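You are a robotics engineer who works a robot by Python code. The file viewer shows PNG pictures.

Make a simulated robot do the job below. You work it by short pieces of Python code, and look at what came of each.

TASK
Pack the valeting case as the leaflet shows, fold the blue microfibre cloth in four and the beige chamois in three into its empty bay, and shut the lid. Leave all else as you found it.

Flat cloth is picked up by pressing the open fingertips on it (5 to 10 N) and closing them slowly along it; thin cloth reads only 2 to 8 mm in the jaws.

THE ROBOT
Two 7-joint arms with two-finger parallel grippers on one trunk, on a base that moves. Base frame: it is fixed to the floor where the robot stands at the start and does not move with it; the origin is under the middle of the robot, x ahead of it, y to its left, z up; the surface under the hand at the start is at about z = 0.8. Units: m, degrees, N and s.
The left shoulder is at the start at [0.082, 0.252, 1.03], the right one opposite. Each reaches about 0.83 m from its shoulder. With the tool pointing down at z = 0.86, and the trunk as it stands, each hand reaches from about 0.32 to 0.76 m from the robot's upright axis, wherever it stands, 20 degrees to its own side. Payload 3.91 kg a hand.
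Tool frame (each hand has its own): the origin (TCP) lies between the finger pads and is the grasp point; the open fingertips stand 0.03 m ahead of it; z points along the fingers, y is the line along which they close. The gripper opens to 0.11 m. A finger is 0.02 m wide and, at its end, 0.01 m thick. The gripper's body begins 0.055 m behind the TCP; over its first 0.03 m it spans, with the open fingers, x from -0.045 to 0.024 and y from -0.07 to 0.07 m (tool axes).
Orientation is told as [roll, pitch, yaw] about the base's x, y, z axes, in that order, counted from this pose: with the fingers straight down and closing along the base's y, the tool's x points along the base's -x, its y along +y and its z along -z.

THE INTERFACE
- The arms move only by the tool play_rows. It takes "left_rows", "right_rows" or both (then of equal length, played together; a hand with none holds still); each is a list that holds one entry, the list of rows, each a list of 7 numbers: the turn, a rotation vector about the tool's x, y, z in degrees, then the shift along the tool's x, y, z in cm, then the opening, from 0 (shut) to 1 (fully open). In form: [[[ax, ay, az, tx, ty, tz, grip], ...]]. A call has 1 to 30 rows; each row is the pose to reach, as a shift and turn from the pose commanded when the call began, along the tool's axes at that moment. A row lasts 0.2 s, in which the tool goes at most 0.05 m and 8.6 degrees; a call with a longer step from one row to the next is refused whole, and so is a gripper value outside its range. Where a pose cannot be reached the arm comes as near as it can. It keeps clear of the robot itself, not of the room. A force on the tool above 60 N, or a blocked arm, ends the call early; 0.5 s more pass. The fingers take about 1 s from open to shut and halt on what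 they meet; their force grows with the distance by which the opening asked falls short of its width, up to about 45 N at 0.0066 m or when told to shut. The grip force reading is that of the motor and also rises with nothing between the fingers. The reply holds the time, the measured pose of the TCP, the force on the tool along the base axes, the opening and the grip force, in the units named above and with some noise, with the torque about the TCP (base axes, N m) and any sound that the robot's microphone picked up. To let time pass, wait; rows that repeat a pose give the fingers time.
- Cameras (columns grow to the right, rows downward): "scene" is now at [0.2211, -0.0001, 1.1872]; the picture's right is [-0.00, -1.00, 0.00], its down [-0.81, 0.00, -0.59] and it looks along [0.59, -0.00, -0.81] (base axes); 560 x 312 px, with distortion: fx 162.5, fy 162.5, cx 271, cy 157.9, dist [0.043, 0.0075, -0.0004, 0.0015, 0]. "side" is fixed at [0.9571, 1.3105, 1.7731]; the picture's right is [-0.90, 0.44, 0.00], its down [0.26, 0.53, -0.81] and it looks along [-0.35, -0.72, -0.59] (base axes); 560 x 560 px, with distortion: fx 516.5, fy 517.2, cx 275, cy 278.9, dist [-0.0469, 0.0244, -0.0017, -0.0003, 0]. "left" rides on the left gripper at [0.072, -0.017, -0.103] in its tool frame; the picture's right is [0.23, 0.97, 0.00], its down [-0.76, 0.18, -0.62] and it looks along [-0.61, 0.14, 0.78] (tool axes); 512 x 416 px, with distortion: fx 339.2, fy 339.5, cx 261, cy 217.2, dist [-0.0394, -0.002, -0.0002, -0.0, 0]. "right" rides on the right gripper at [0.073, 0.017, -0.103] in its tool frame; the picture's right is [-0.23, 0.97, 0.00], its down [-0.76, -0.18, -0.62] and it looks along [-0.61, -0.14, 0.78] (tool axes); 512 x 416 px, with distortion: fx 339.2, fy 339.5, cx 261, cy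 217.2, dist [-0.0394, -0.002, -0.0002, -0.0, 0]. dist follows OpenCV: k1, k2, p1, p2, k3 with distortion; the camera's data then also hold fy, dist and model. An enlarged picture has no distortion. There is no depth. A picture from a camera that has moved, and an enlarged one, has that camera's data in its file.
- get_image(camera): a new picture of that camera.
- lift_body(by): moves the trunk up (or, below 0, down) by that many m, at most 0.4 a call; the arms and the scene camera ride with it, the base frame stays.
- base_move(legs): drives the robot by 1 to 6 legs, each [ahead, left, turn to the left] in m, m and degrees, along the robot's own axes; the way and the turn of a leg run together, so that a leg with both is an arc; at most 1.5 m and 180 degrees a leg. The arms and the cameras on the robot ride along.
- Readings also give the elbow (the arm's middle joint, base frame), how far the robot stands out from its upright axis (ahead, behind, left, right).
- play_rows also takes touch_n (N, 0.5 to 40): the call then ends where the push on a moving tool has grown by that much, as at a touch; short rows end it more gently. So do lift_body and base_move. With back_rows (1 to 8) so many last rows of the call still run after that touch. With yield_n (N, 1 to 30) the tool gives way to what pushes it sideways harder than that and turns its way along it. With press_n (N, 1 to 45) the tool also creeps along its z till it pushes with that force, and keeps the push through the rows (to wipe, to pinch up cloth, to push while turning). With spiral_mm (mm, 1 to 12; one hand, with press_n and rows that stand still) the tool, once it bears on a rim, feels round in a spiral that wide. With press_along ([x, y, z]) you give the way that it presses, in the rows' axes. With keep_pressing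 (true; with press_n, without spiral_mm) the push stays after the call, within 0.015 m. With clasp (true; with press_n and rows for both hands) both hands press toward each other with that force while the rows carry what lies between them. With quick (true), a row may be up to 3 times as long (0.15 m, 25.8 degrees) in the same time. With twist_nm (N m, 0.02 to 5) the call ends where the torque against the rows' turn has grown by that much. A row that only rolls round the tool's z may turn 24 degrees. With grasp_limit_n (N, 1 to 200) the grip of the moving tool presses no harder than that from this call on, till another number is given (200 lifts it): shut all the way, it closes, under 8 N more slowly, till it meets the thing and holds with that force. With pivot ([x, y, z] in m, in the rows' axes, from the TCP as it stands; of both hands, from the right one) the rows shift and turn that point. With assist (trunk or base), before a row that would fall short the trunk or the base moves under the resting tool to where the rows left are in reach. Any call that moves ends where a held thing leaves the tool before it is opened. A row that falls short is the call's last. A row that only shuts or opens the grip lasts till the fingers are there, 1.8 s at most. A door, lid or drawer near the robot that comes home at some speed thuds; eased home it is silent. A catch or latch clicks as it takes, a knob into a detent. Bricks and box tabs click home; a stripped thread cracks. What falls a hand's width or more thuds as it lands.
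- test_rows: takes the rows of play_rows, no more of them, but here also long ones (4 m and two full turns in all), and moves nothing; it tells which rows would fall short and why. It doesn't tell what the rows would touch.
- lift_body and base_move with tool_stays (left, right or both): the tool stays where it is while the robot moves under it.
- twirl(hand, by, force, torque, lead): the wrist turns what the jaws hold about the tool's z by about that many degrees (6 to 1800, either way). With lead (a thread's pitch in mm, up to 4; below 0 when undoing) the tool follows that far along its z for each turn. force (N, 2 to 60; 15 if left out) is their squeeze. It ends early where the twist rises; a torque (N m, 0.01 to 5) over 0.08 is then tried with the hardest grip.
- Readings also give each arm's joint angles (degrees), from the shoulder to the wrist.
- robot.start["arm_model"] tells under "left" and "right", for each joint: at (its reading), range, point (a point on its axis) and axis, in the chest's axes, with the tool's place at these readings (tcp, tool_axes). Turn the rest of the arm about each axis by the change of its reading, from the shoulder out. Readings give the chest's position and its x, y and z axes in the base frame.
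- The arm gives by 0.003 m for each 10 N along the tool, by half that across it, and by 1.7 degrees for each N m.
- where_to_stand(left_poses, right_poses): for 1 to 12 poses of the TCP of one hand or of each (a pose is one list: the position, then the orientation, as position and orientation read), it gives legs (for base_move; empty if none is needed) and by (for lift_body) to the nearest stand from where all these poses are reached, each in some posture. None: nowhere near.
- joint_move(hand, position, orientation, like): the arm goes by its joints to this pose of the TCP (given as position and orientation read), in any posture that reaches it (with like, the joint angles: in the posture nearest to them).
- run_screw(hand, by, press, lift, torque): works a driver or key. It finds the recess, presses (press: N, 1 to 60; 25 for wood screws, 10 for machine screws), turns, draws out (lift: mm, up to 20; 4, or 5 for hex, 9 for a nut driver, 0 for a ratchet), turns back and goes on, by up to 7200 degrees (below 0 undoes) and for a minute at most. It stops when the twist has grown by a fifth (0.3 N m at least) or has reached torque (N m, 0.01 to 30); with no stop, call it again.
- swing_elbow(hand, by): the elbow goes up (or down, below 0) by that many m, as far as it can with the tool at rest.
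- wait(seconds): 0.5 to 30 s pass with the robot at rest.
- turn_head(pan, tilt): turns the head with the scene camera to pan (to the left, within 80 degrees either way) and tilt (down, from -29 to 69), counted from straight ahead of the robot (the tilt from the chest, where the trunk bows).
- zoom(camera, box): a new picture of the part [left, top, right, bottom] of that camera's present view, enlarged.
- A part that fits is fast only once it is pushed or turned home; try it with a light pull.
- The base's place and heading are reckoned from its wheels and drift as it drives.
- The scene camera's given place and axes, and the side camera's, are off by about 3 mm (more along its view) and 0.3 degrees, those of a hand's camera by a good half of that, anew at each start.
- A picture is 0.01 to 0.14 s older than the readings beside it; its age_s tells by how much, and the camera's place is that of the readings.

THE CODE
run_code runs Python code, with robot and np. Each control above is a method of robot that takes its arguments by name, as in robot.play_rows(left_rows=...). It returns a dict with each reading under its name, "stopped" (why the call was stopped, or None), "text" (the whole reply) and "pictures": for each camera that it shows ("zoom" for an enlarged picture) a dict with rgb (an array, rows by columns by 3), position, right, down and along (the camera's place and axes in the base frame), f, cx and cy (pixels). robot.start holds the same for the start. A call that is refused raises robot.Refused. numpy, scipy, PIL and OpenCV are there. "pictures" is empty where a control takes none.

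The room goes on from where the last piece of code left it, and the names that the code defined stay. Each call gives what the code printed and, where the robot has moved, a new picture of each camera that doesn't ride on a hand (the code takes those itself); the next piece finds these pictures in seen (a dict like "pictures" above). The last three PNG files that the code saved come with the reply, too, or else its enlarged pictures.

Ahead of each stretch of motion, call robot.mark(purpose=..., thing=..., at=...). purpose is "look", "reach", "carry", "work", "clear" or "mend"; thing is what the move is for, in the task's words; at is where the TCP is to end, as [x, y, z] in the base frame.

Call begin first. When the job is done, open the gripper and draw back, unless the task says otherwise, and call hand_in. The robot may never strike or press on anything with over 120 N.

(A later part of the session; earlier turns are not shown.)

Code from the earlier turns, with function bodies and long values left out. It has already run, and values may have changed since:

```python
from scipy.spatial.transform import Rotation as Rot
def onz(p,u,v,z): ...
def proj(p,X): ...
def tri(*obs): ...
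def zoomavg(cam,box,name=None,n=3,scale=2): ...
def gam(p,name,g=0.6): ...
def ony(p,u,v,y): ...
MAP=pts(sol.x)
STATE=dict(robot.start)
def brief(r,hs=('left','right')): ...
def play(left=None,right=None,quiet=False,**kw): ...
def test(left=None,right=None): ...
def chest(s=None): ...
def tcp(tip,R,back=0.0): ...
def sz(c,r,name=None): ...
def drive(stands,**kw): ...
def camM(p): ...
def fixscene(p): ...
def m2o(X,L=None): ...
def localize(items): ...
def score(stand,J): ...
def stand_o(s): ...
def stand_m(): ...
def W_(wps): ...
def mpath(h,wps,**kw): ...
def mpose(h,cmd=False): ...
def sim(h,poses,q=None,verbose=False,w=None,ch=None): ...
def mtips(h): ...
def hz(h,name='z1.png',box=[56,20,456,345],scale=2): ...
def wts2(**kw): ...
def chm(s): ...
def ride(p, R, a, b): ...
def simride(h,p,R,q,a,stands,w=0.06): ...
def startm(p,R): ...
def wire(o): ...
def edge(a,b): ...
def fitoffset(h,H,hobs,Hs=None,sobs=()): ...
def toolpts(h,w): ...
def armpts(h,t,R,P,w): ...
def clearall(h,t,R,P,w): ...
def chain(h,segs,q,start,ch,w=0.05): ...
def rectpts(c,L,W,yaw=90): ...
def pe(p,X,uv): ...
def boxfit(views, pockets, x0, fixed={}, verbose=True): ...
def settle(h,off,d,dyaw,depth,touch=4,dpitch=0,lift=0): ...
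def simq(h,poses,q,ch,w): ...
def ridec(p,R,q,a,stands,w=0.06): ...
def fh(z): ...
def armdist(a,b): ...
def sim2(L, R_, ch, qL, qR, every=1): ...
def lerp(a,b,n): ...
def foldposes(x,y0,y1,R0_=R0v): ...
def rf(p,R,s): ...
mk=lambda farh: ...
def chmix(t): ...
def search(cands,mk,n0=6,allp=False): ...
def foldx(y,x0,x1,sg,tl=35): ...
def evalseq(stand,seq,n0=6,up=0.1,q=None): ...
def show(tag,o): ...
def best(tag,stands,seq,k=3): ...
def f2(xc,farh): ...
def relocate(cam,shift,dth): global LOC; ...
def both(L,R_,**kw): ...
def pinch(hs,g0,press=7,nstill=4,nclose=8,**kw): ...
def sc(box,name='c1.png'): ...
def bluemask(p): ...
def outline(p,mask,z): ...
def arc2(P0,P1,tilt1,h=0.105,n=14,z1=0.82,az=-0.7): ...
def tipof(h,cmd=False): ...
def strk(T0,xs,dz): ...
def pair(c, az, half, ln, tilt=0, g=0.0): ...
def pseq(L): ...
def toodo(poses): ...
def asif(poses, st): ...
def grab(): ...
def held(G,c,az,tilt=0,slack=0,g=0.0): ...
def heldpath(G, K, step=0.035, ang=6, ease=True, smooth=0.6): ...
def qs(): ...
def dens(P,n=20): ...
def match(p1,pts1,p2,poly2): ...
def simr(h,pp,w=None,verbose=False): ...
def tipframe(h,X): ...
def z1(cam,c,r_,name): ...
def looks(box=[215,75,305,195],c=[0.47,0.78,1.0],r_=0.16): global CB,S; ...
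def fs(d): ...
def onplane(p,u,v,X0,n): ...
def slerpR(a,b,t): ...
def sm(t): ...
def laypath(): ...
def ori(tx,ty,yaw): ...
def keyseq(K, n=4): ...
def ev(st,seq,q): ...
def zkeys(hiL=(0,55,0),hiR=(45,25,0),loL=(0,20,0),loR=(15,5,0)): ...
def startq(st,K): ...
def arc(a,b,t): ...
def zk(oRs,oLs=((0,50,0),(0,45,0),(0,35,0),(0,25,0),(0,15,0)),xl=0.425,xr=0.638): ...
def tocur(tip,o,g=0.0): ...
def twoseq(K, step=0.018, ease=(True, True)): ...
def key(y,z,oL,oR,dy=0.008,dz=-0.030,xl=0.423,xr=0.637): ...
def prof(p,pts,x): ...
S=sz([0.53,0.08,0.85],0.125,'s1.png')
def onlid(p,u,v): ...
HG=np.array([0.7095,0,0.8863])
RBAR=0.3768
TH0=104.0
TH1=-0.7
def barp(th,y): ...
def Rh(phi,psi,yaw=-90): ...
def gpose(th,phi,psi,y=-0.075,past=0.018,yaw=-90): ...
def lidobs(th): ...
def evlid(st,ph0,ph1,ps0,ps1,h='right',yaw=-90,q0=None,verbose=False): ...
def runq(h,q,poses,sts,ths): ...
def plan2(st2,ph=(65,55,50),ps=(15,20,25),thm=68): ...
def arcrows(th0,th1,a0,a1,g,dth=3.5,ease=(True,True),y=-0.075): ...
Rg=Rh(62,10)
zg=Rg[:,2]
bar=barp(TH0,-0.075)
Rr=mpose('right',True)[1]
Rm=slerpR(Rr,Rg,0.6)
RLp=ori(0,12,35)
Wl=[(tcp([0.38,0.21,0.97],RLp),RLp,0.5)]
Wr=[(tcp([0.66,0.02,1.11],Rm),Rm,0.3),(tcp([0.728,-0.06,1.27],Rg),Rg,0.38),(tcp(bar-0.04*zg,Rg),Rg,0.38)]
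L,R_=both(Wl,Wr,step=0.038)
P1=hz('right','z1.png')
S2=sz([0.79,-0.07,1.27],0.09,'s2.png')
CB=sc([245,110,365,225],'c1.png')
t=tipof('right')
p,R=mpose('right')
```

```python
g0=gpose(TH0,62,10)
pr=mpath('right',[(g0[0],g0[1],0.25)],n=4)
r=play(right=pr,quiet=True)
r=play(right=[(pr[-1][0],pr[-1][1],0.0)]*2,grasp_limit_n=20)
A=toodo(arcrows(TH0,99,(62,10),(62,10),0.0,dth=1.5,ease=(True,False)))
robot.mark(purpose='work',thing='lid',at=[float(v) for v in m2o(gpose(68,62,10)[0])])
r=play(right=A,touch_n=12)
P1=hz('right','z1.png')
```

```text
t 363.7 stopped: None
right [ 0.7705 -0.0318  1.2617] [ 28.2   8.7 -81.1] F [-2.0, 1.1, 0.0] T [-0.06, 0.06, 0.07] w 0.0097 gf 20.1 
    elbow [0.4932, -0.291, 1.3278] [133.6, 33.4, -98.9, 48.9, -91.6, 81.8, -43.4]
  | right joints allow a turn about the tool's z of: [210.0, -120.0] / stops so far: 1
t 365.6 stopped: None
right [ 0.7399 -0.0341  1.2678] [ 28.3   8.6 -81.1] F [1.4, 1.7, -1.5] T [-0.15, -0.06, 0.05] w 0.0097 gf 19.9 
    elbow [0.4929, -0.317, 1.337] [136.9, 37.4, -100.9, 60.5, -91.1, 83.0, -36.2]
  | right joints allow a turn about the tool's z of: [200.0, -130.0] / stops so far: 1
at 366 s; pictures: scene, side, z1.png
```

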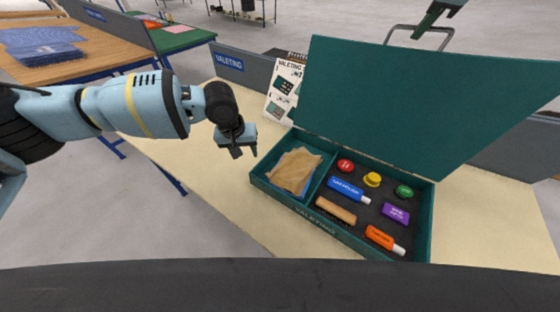

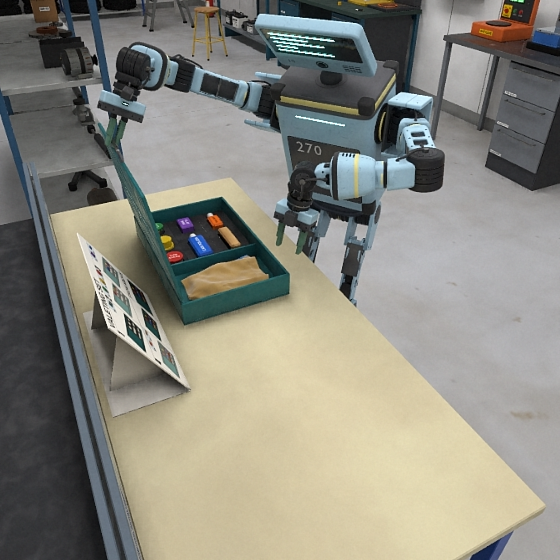

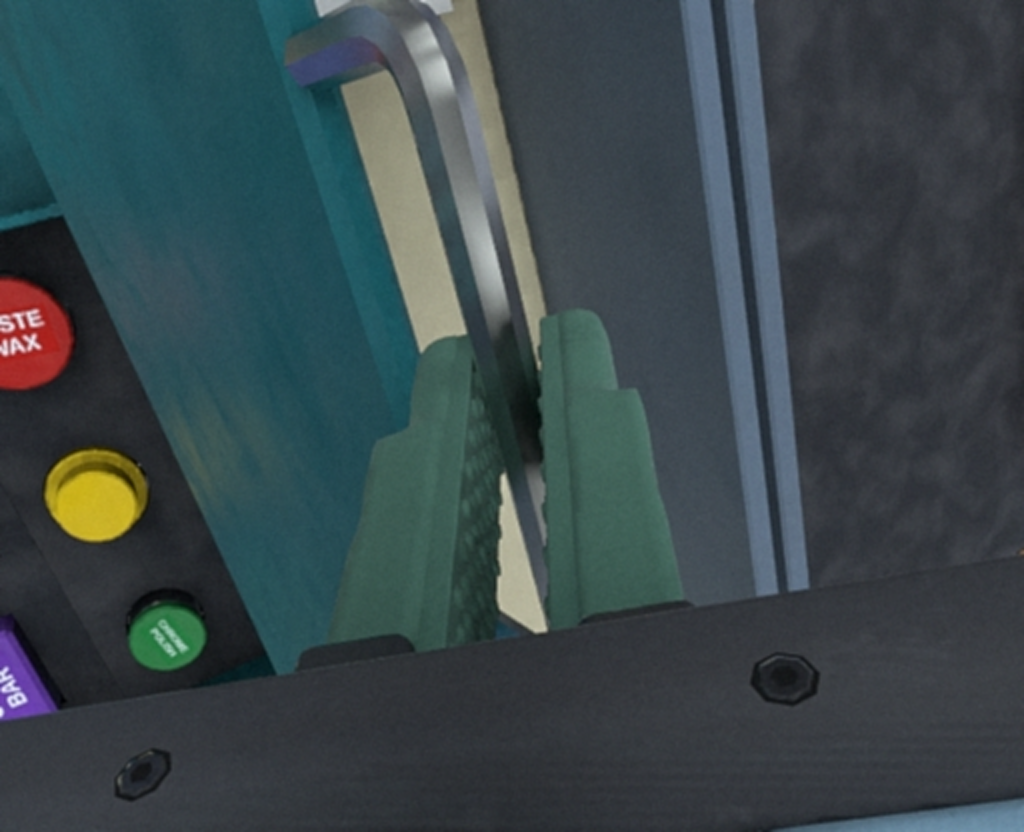

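```python
A=toodo(arcrows(99,68,(62,10),(62,10),0.0,dth=4.5)); test(right=A)
r=play(right=A)
if not r['stopped'] and np.linalg.norm(r['right_force'])<10:
    r=drive([stand_o((-0.2,-0.17,34.77))],tool_stays='right'); brief(r)
    print(stand_m(),tipof('right'),tipof('left'), gpose(68,62,10)[0]-mpose('right')[0])
C0=fixscene(zoomavg('scene',[230,60,480,260],'c1.png',scale=2)); gam(C0,'c1.png',0.7)
P1=hz('right','z1.png')
```

```text
8 rows: every row is in reach
t 367.6 stopped: None
right [ 0.5391 -0.0474  1.2459] [ 28.5   8.9 -81. ] F [0.4, 2.8, 1.0] T [-0.05, -0.1, 0.13] w 0.0097 gf 19.7 
    elbow [0.4828, -0.3881, 1.348] [145.1, 48.2, -99.2, 109.7, -89.7, 90.9, 1.3]
  | right joints allow a turn about the tool's z of: [170.0, -170.0] / stops so far: 1
[[-0.181, 0.107, 0.0]] -> [-0.21, -0.1912, 38.7] None t 372.6
t 372.6 stopped: None
left [0.1211 0.1971 0.9999] [-7.1 -9.8 39.8] F [-0.2, 0.3, -0.2] T [-0.05, -0.03, 0.0] w 0.0539 gf 0.0 
    elbow [-0.1931, 0.3311, 1.2201] [111.4, 30.3, -97.7, 101.3, 84.0, -73.7, 72.6]
right [ 0.5383 -0.0455  1.2468] [ 28.4   8.4 -81.1] F [-0.3, -3.7, 1.0] T [-0.14, 0.1, 0.22] w 0.0097 gf 19.7 
    elbow [0.2871, -0.329, 1.3259] [133.6, 35.4, -100.2, 58.0, -92.6, 81.0, -36.2]
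  | stops so far: 1
(np.float64(-0.1951822130241791), np.float64(-0.16709682557603517), np.float64(34.76664030868453)) [ 0.5752 -0.068   1.2207] [0.1681 0.1975 0.9706] [ 0.0015 -0.004  -0.0007]
at 373 s; pictures: scene, side, c1.png, z1.png
```

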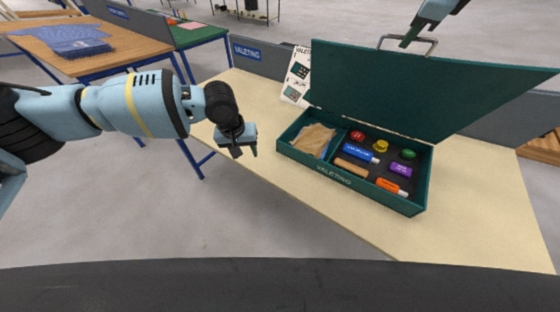

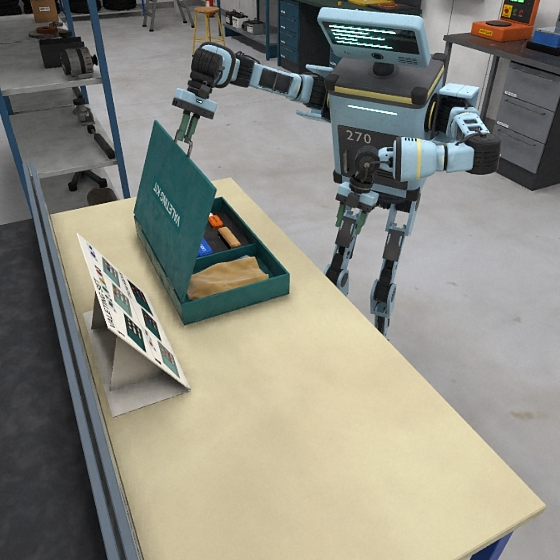

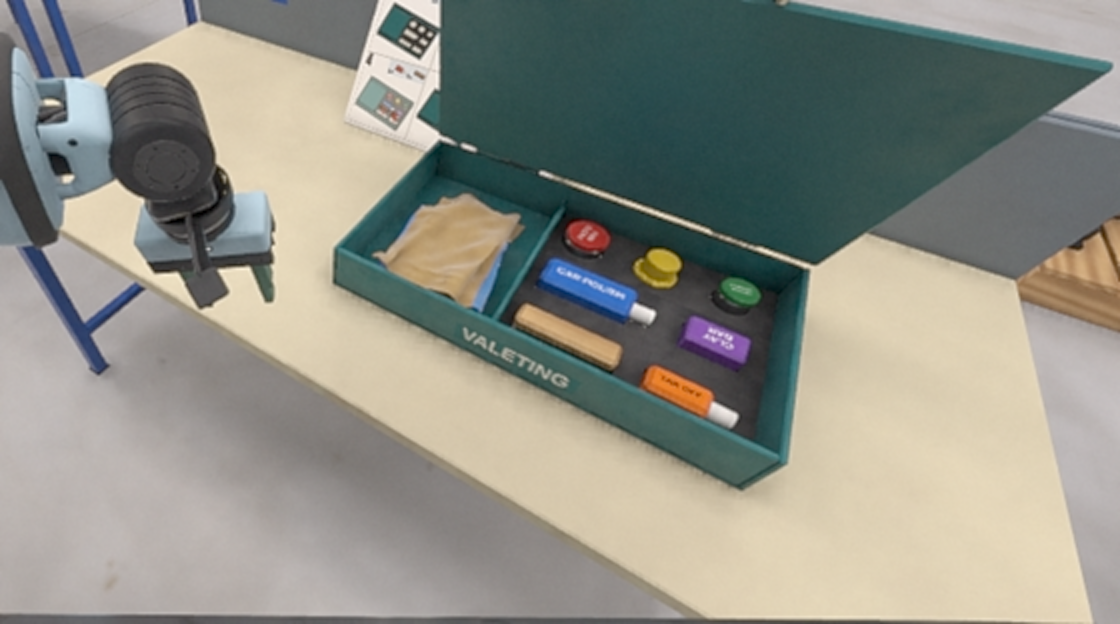

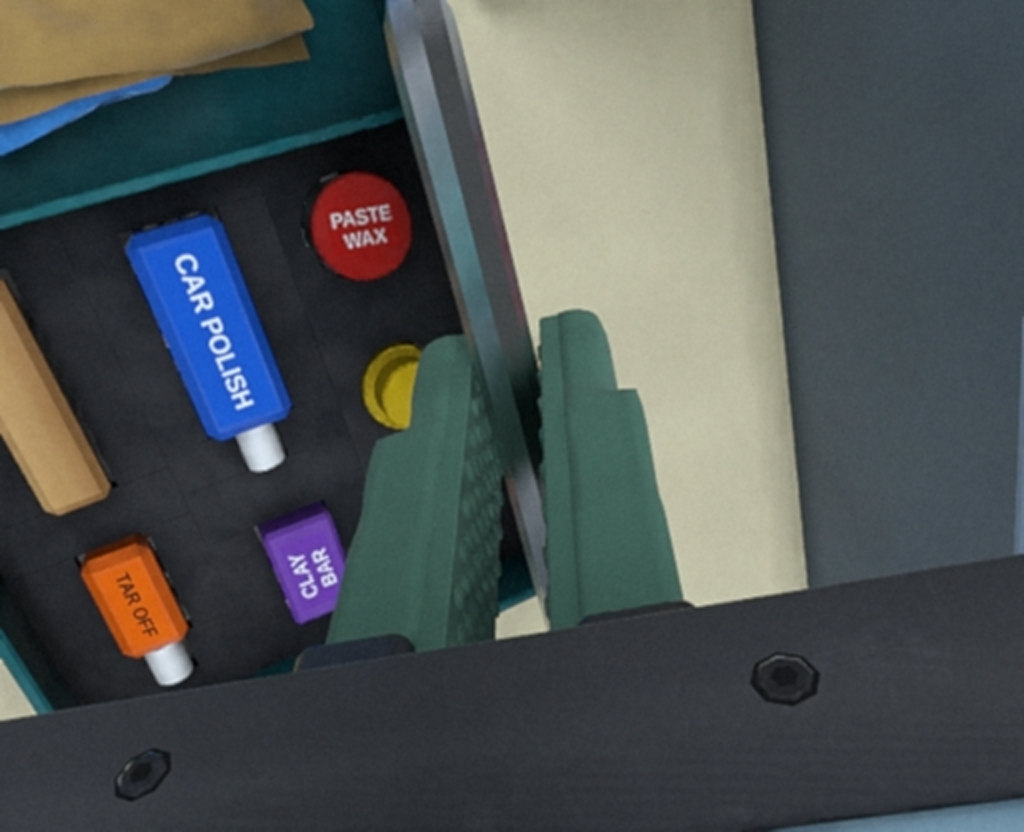

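```python
LOC=localize([(C0,(335,248),MAP['c_nlt']),(C0,(334,282),MAP['c_nlb']),(C0,(787,463),MAP['c_nrt']),(C0,(743,489),MAP['c_nrb']),(C0,(810,269),MAP['c_frt'])])
p,R=mpose('right',True); b=p+0.012*R[:,2]; rel=b-HG; thn=np.degrees(np.arctan2(rel[2],-rel[0])); rn=np.hypot(rel[0],rel[2]); print(b,thn,rn,np.degrees(Rot.from_matrix(R@Rg.T).as_rotvec()))
def arc2(th0,th1,dth,ease,y,dr0=0,dr1=0):
    rows=arcrows(th0,th1,(62,10),(62,10),0.0,dth=dth,ease=ease,y=y); out=[]
    for i,(p_,R_,g) in enumerate(rows):
        u_=p_+0.012*R_[:,2]-HG; u_[1]=0; u_/=np.linalg.norm(u_); s=(i+1)/len(rows); out.append((p_+u_*(dr0+(dr1-dr0)*s),R_,g))
    return out
yb=b[1]-0.0012
A=toodo(arc2(thn,7,4.5,(True,True),yb,rn-RBAR,0.0)); test(right=A); print(len(A))
```

```text
LOC [ 0.0284  0.0098 -4.1058] res [-0.002  -0.0007  0.0021  0.0015 -0.0009 -0.0009  0.0024 -0.0002 -0.0016  0.0002]
[ 0.5676 -0.0721  1.2364] 67.93238916636093 0.3777294789482294 [-0.4152 -0.0692  0.0568]
15 rows: every row is in reach
15
at 373 s; pictures: scene, side
```

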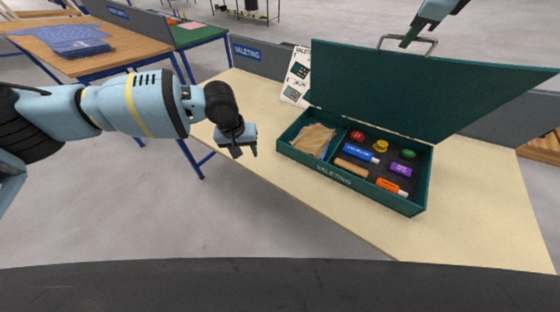

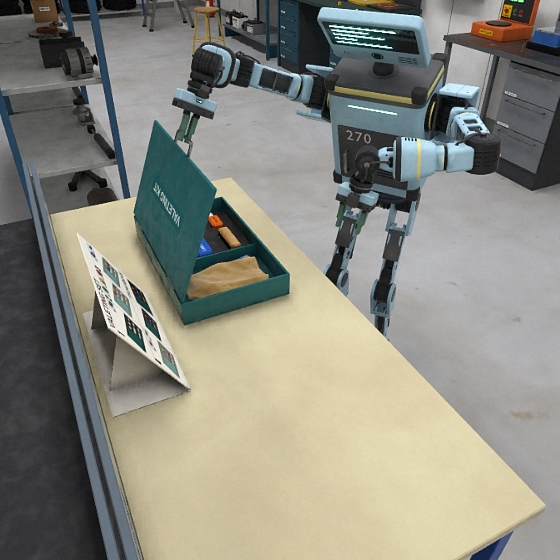

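```python
robot.mark(purpose='work',thing='lid',at=[float(v) for v in m2o(gpose(TH1,62,10,y=yb)[0])])
r=play(right=A)
P1=hz('right','z1.png'); S2=sz([0.45,0.0,0.9],0.22,'s2.png'); gam(S2,'s2.png',0.7)
```

```text
t 375.9 stopped: None
right [ 0.3049 -0.0637  0.9422] [ 28.5   8.7 -80.6] F [-2.6, -0.7, -1.0] T [-0.26, -0.02, 0.13] w 0.0097 gf 20.0 
    elbow [0.3098, -0.378, 1.2159] [112.9, 46.1, -114.8, 120.6, -129.7, 72.3, 27.3]
  | right joints allow a turn about the tool's z of: [190.0, -210.0] / stops so far: 1
at 376 s; pictures: scene, side, z1.png, s2.png
```

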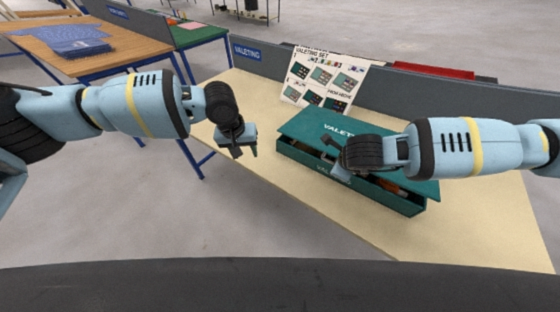

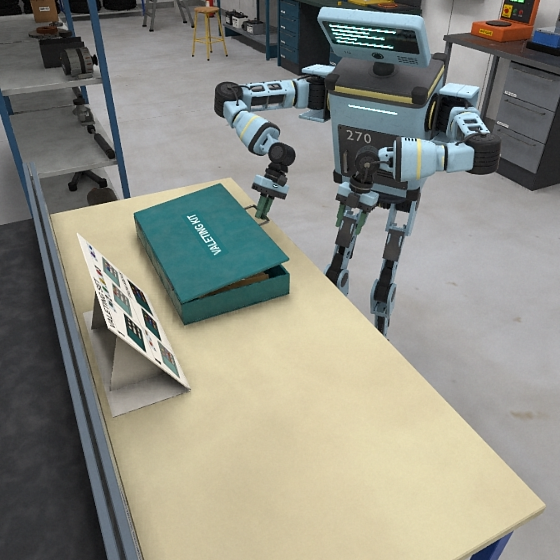

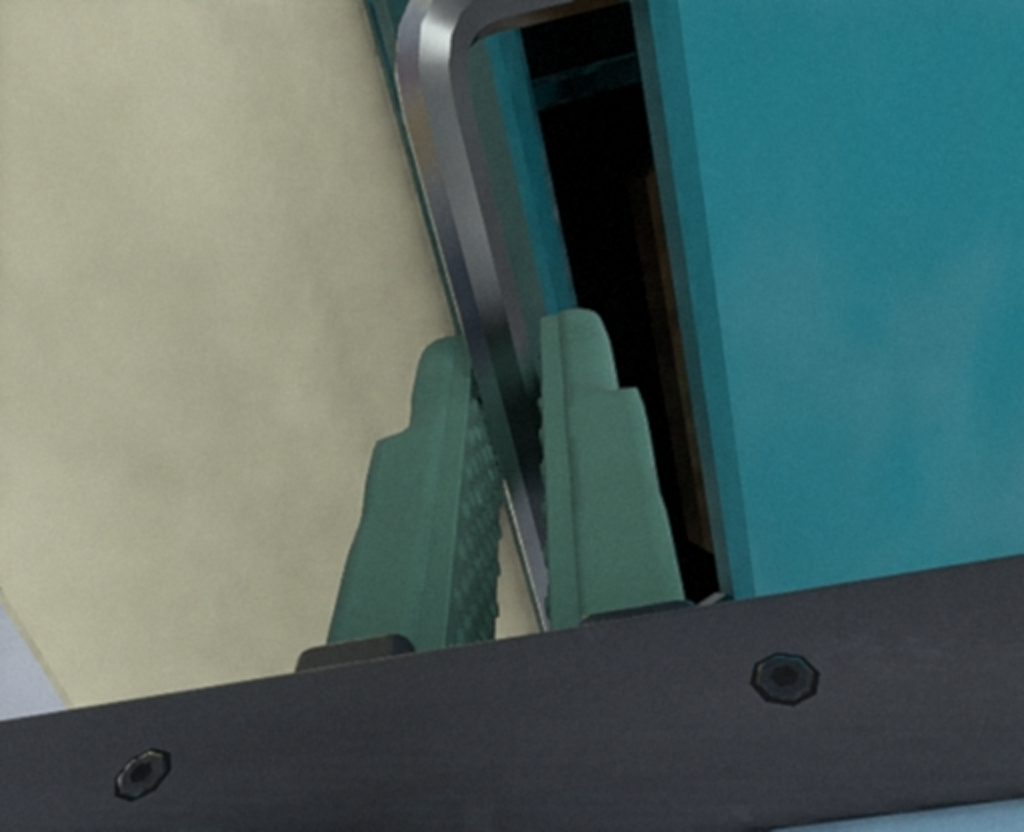

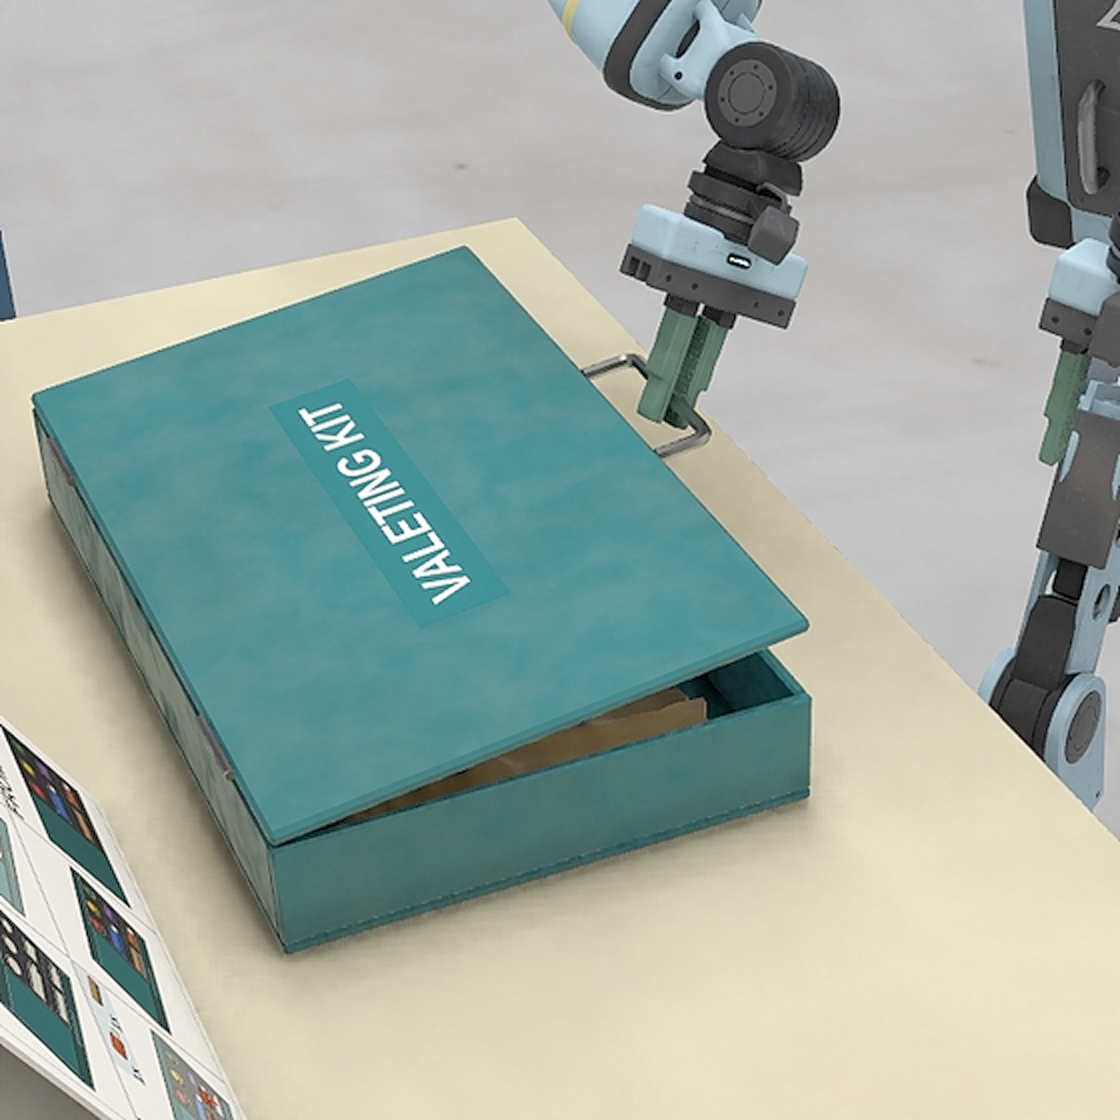

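```python
A=toodo(arc2(7,-1.6,0.8,(False,True),yb,0.0004,0.0008))
r=play(right=A,touch_n=7); print(r['text'][-600:])
p,R=mpose('right'); b=p+0.012*R[:,2]; rel=b-HG; print(b,np.degrees(np.arctan2(rel[2],-rel[0])))
S2=sz([0.39,0.17,0.87],0.07,'s2.png'); gam(S2,'s2.png',0.6)
C2=sc([265,120,345,185],'c2.png'); gam(C2,'c2.png',0.6)
P1=hz('right','z1.png')
```

```text
!! right off target by [-0.0013 -0.0003  0.0184]
t 378.4 stopped: stopped in row 10 (right hand): the force on the tool changed by as much as was asked; the commanded pose now lies on the row's line, as far along as the tool got
right [ 0.3022 -0.0639  0.9046] [ 28.9   8.6 -80.5] F [-1.1, -2.3, 3.8] T [-0.12, 0.0, 0.12] w 0.0097 gf 20.2 
    elbow [0.31, -0.368, 1.1971] [109.1, 44.5, -117.0, 118.6, -135.1, 70.3, 30.3]
  | right joints allow a turn about the tool's z of: [190.0, -220.0] / stops so far: 1 / stopped in row 10 (right hand): the force on the tool changed by as much as was asked; the commanded pose now lies on the row's line, as far along as the tool got
17.0, 118.6, -135.1, 70.3, 30.3]
right_elbow: [0.31, -0.368, 1.1971]
right joints allow a turn about the tool's z of: [190.0, -220.0]
trunk travel left (down, up): [-0.464, 0.05]
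robot x, y, heading: [-0.2101, -0.1912, 38.7]
stands out: [0.54, 0.28, 0.46, 0.54]
chest position: [-0.1966, -0.1779, 1.214]
chest axes: [[0.7397, 0.5948, -0.3149], [-0.6266, 0.7793, 0.0], [0.2454, 0.1973, 0.9491]]
head pan, tilt: [0.1, 50.1]
stops so far: 1
stopped in row 10 (right hand): the force on the tool changed by as much as was asked; the commanded pose now lies on the row's line, as far along as the tool got
[ 0.3308 -0.0734  0.8942] 1.1970973120762942
at 378 s; pictures: scene, side, s2.png, c2.png, z1.png
```

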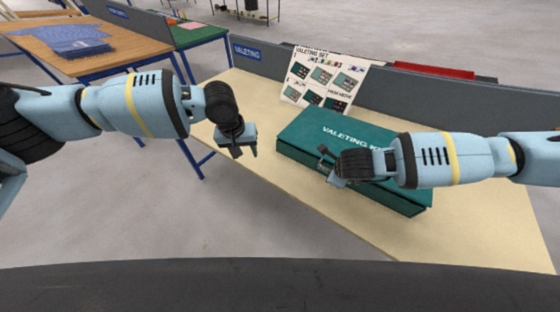

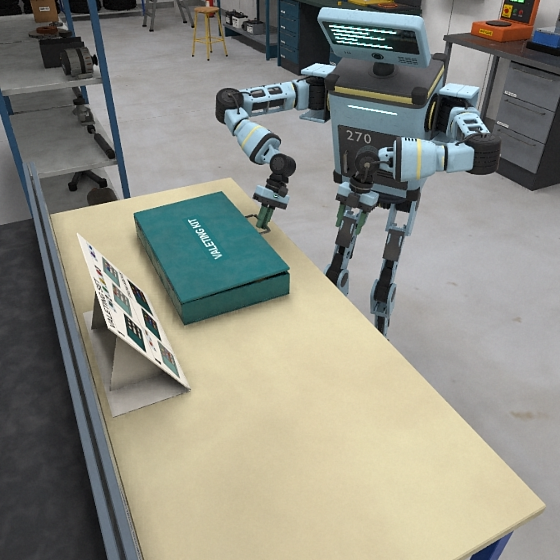

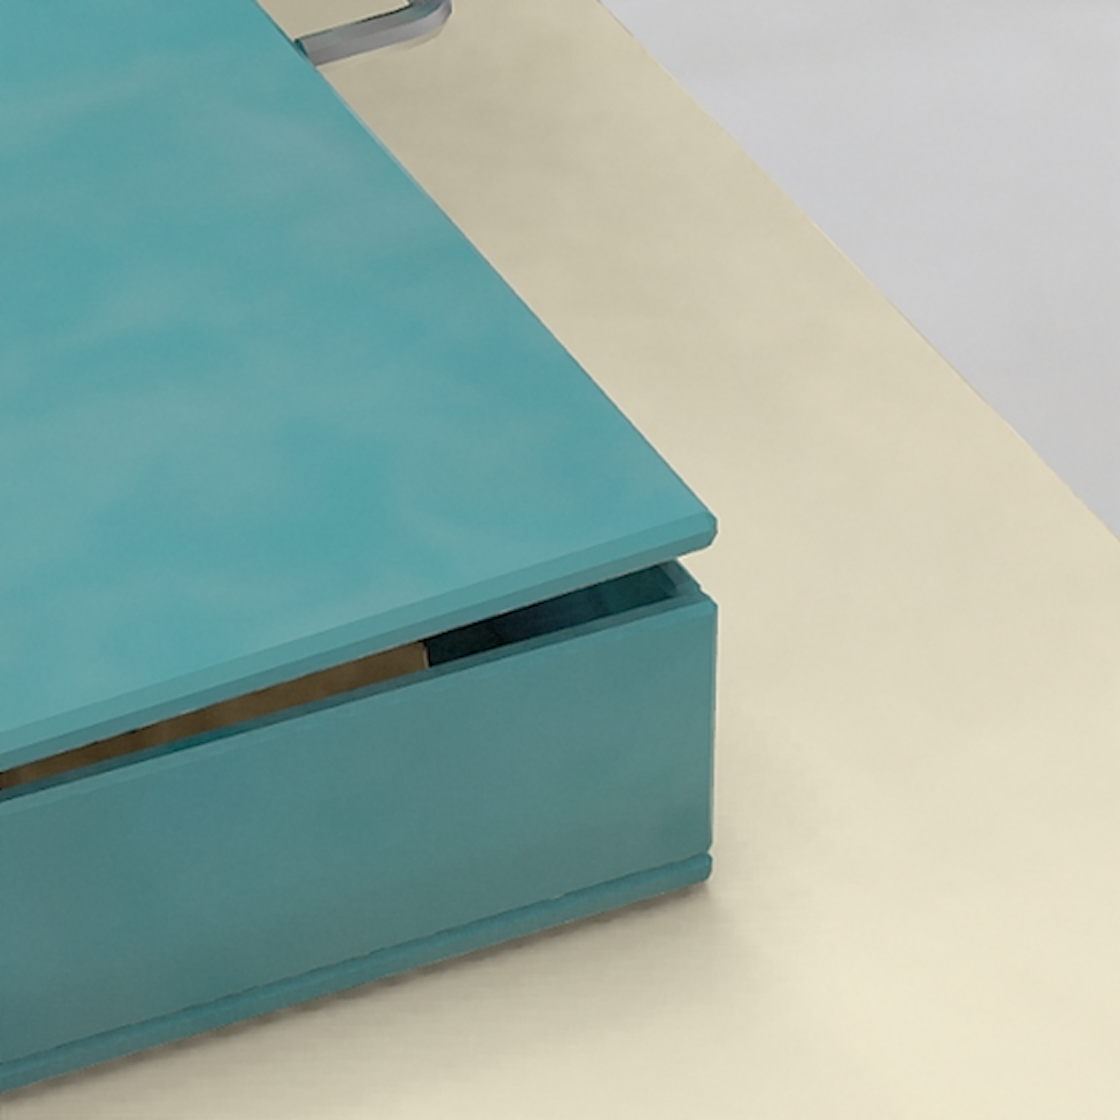

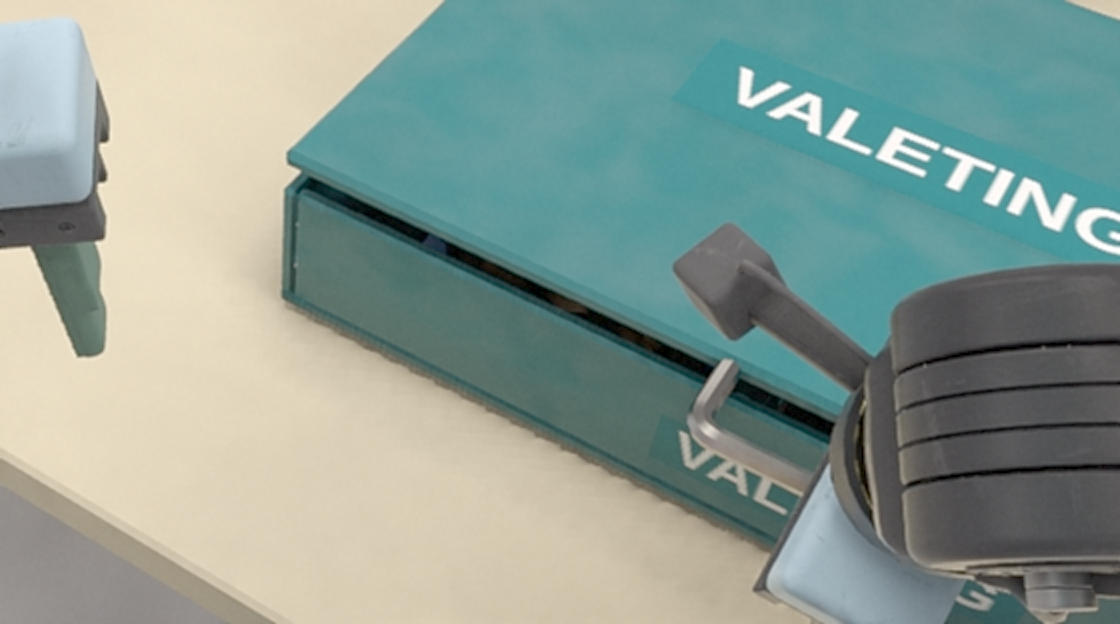

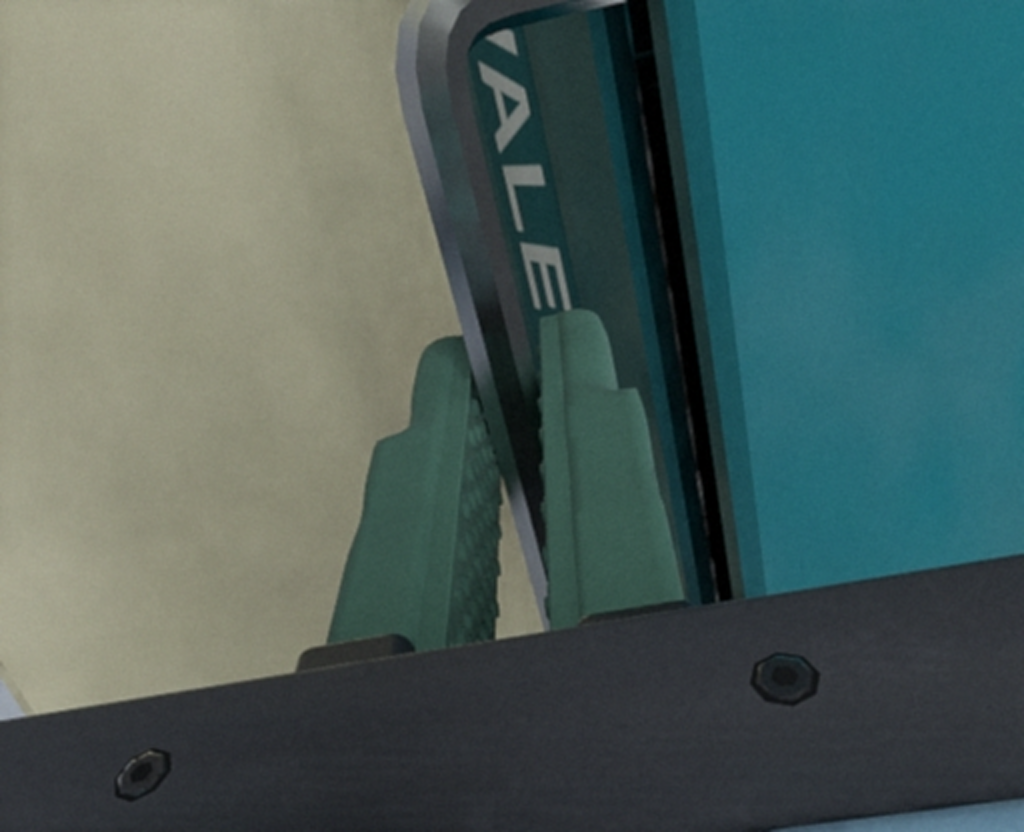

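```python
for nm,a,b_ in(('yellow',(928,361),(82,277)),('red',(781,300),(157,413)),('green',(1085,432),(20,172)),('brush end',(636,484),(661,329))):
    print(nm,tri((CB,*a),(S,*b_)))
print('gap',ony(S2,712,545,0.207),ony(S2,712,600,0.207))
r=robot.wait(seconds=0.5) if False else None
print(STATE['right_force'])
```

```text
yellow (array([ 0.6457, -0.1837,  0.8525]), [0.0003, 0.0003])
red (array([ 0.6457, -0.0801,  0.8467]), [0.0006, 0.0006])
green (array([ 0.6456, -0.283 ,  0.8515]), [0.0012, 0.0012])
brush end (array([ 0.4427, -0.0526,  0.8457]), [0.0006, 0.0006])
gap [0.3746 0.207  0.8912] [0.3744 0.207  0.8766]
[-1.1, -2.3, 3.8]
at 378 s; pictures: none, as the robot has not moved
```

```python
p,R=mpose('right',True); b=p+0.012*R[:,2]; rel=b-HG; thn=np.degrees(np.arctan2(rel[2],-rel[0])); rn=np.hypot(rel[0],rel[2]); print(thn,rn)
A=toodo(arc2(thn,-1.15,0.4,(False,True),yb-0.0005,rn-RBAR,0.001))
r=play(right=A,touch_n=28,grasp_limit_n=35)
p,R=mpose('right'); b=p+0.012*R[:,2]; rel=b-HG; print(b,np.degrees(np.arctan2(rel[2],-rel[0])))
S2=sz([0.39,0.17,0.87],0.07,'s2.png'); gam(S2,'s2.png',0.6)
C2=sc([265,120,345,185],'c2.png'); gam(C2,'c2.png',0.6)
```

```text
1.1970973120762942 0.3787398835852132
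t 380.1 stopped: None
right [ 0.3024 -0.0641  0.8918] [ 27.9   8.7 -81.2] F [-3.5, -3.1, 7.8] T [-0.3, -0.05, 0.44] w 0.0097 gf 28.1 
    elbow [0.3101, -0.366, 1.189] [107.3, 44.1, -116.9, 117.1, -135.4, 69.3, 30.5]
  | right joints allow a turn about the tool's z of: [190.0, -220.0] / heard: click / stops so far: 1
[ 0.3309 -0.0737  0.8813] -0.7540222405556876
at 380 s; pictures: scene, side, s2.png, c2.png
```

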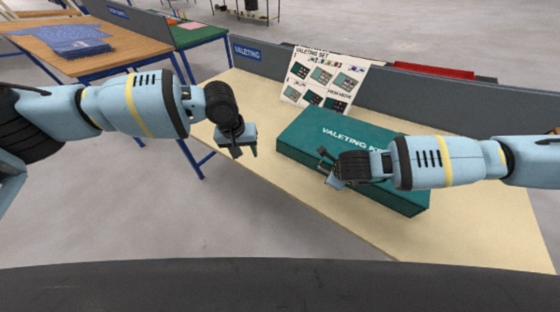

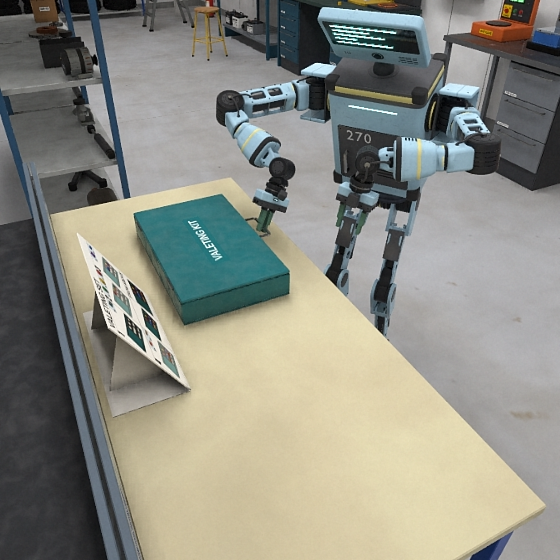

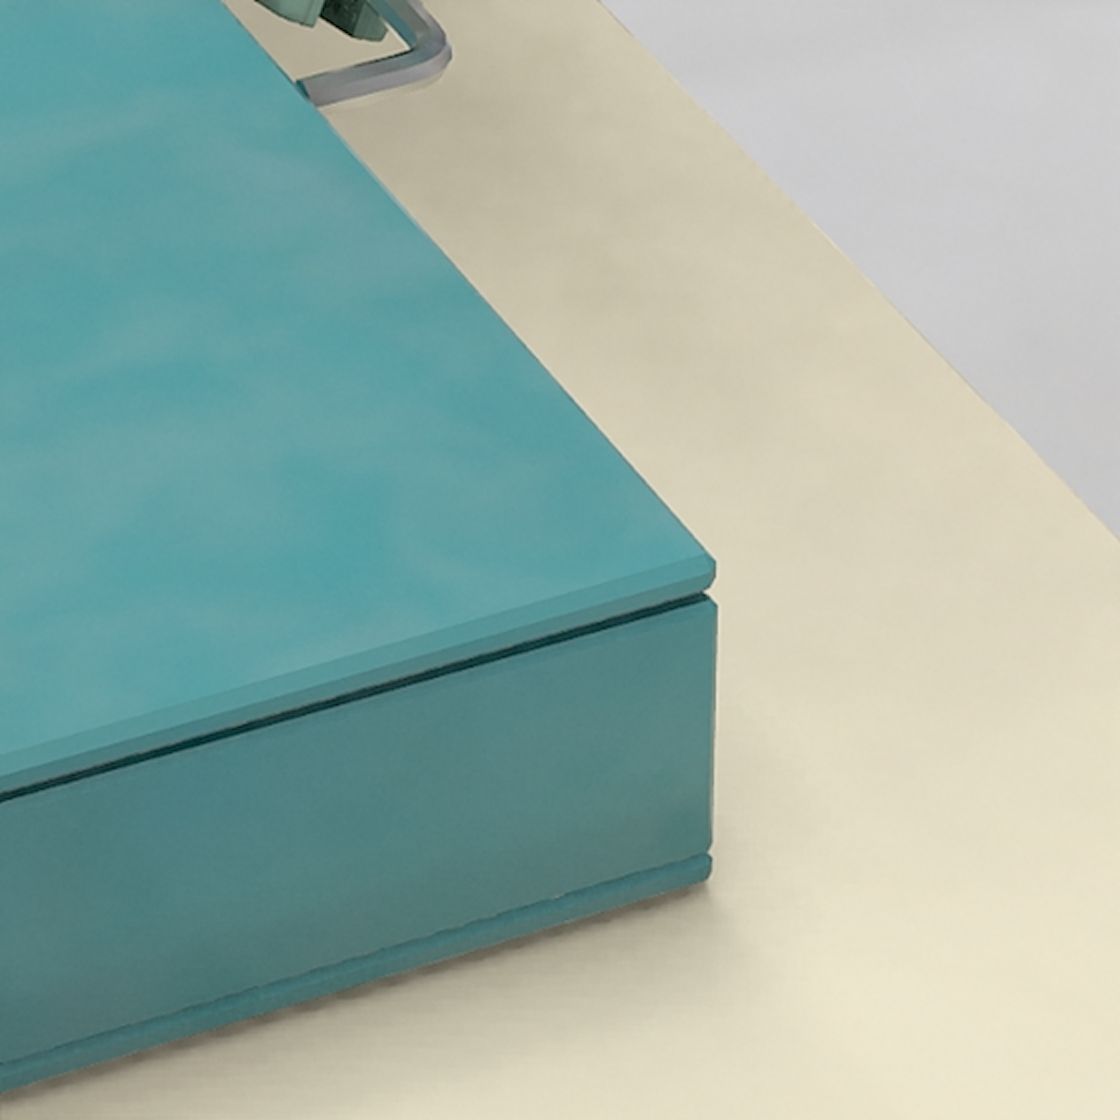

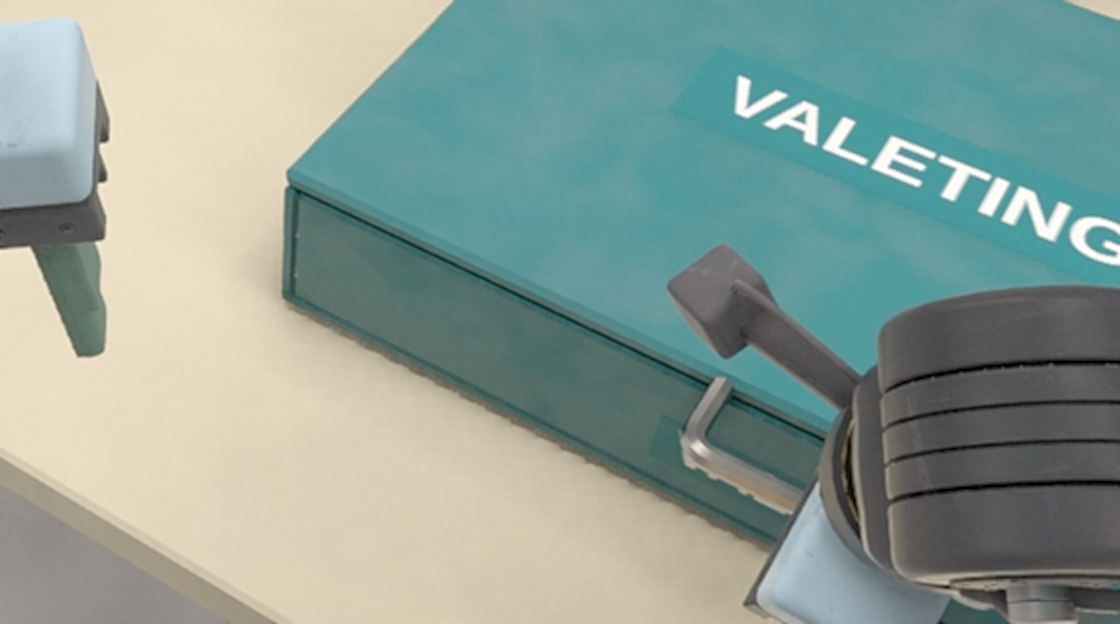

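```python
p,R=mpose('right'); zt=R[:,2]
rows=[(p,R,0.09),(p,R,0.2),(p,R,0.2),(p-0.012*zt,R,0.2),(p-0.035*zt,R,0.22),(p-0.062*zt+[0,-0.004,0.002],R,0.4),(p-0.085*zt+[0,-0.018,0.006],R,0.65),(p-0.10*zt+[0.0,-0.04,0.012],R,0.85),(p-0.105*zt+[0.0,-0.052,0.015],R,1.0)]
A=toodo(rows); t=test(right=A)
robot.mark(purpose='clear',thing='lid',at=[float(v) for v in A[-1][0]])
if 'every row' in t['text']:
    r=play(right=A); print(tipof('right'),tipof('left'))
    S2=sz([0.54,-0.05,0.87],0.3,'s2.png'); gam(S2,'s2.png',0.7)
    S3=sz([0.39,0.17,0.87],0.07,'s3.png'); gam(S3,'s3.png',0.6)
    C2=sc([240,30,480,240],'c2.png'); gam(C2,'c2.png',0.7)
```

```text
9 rows: every row is in reach
t 382.4 stopped: None
right [ 0.2605 -0.1365  0.9979] [ 27.6   8.9 -81.7] F [0.4, 0.3, -0.1] T [-0.04, 0.03, -0.01] w 0.11 gf 0.1 
    elbow [0.2971, -0.4497, 1.2361] [119.9, 58.7, -112.8, 139.7, -125.2, 80.9, 28.9]
  | right joints allow a turn about the tool's z of: [150.0, -210.0] / stops so far: 1
[ 0.292  -0.1399  0.9716] [0.1695 0.1983 0.9699]
at 382 s; pictures: scene, side, s2.png, s3.png, c2.png
```

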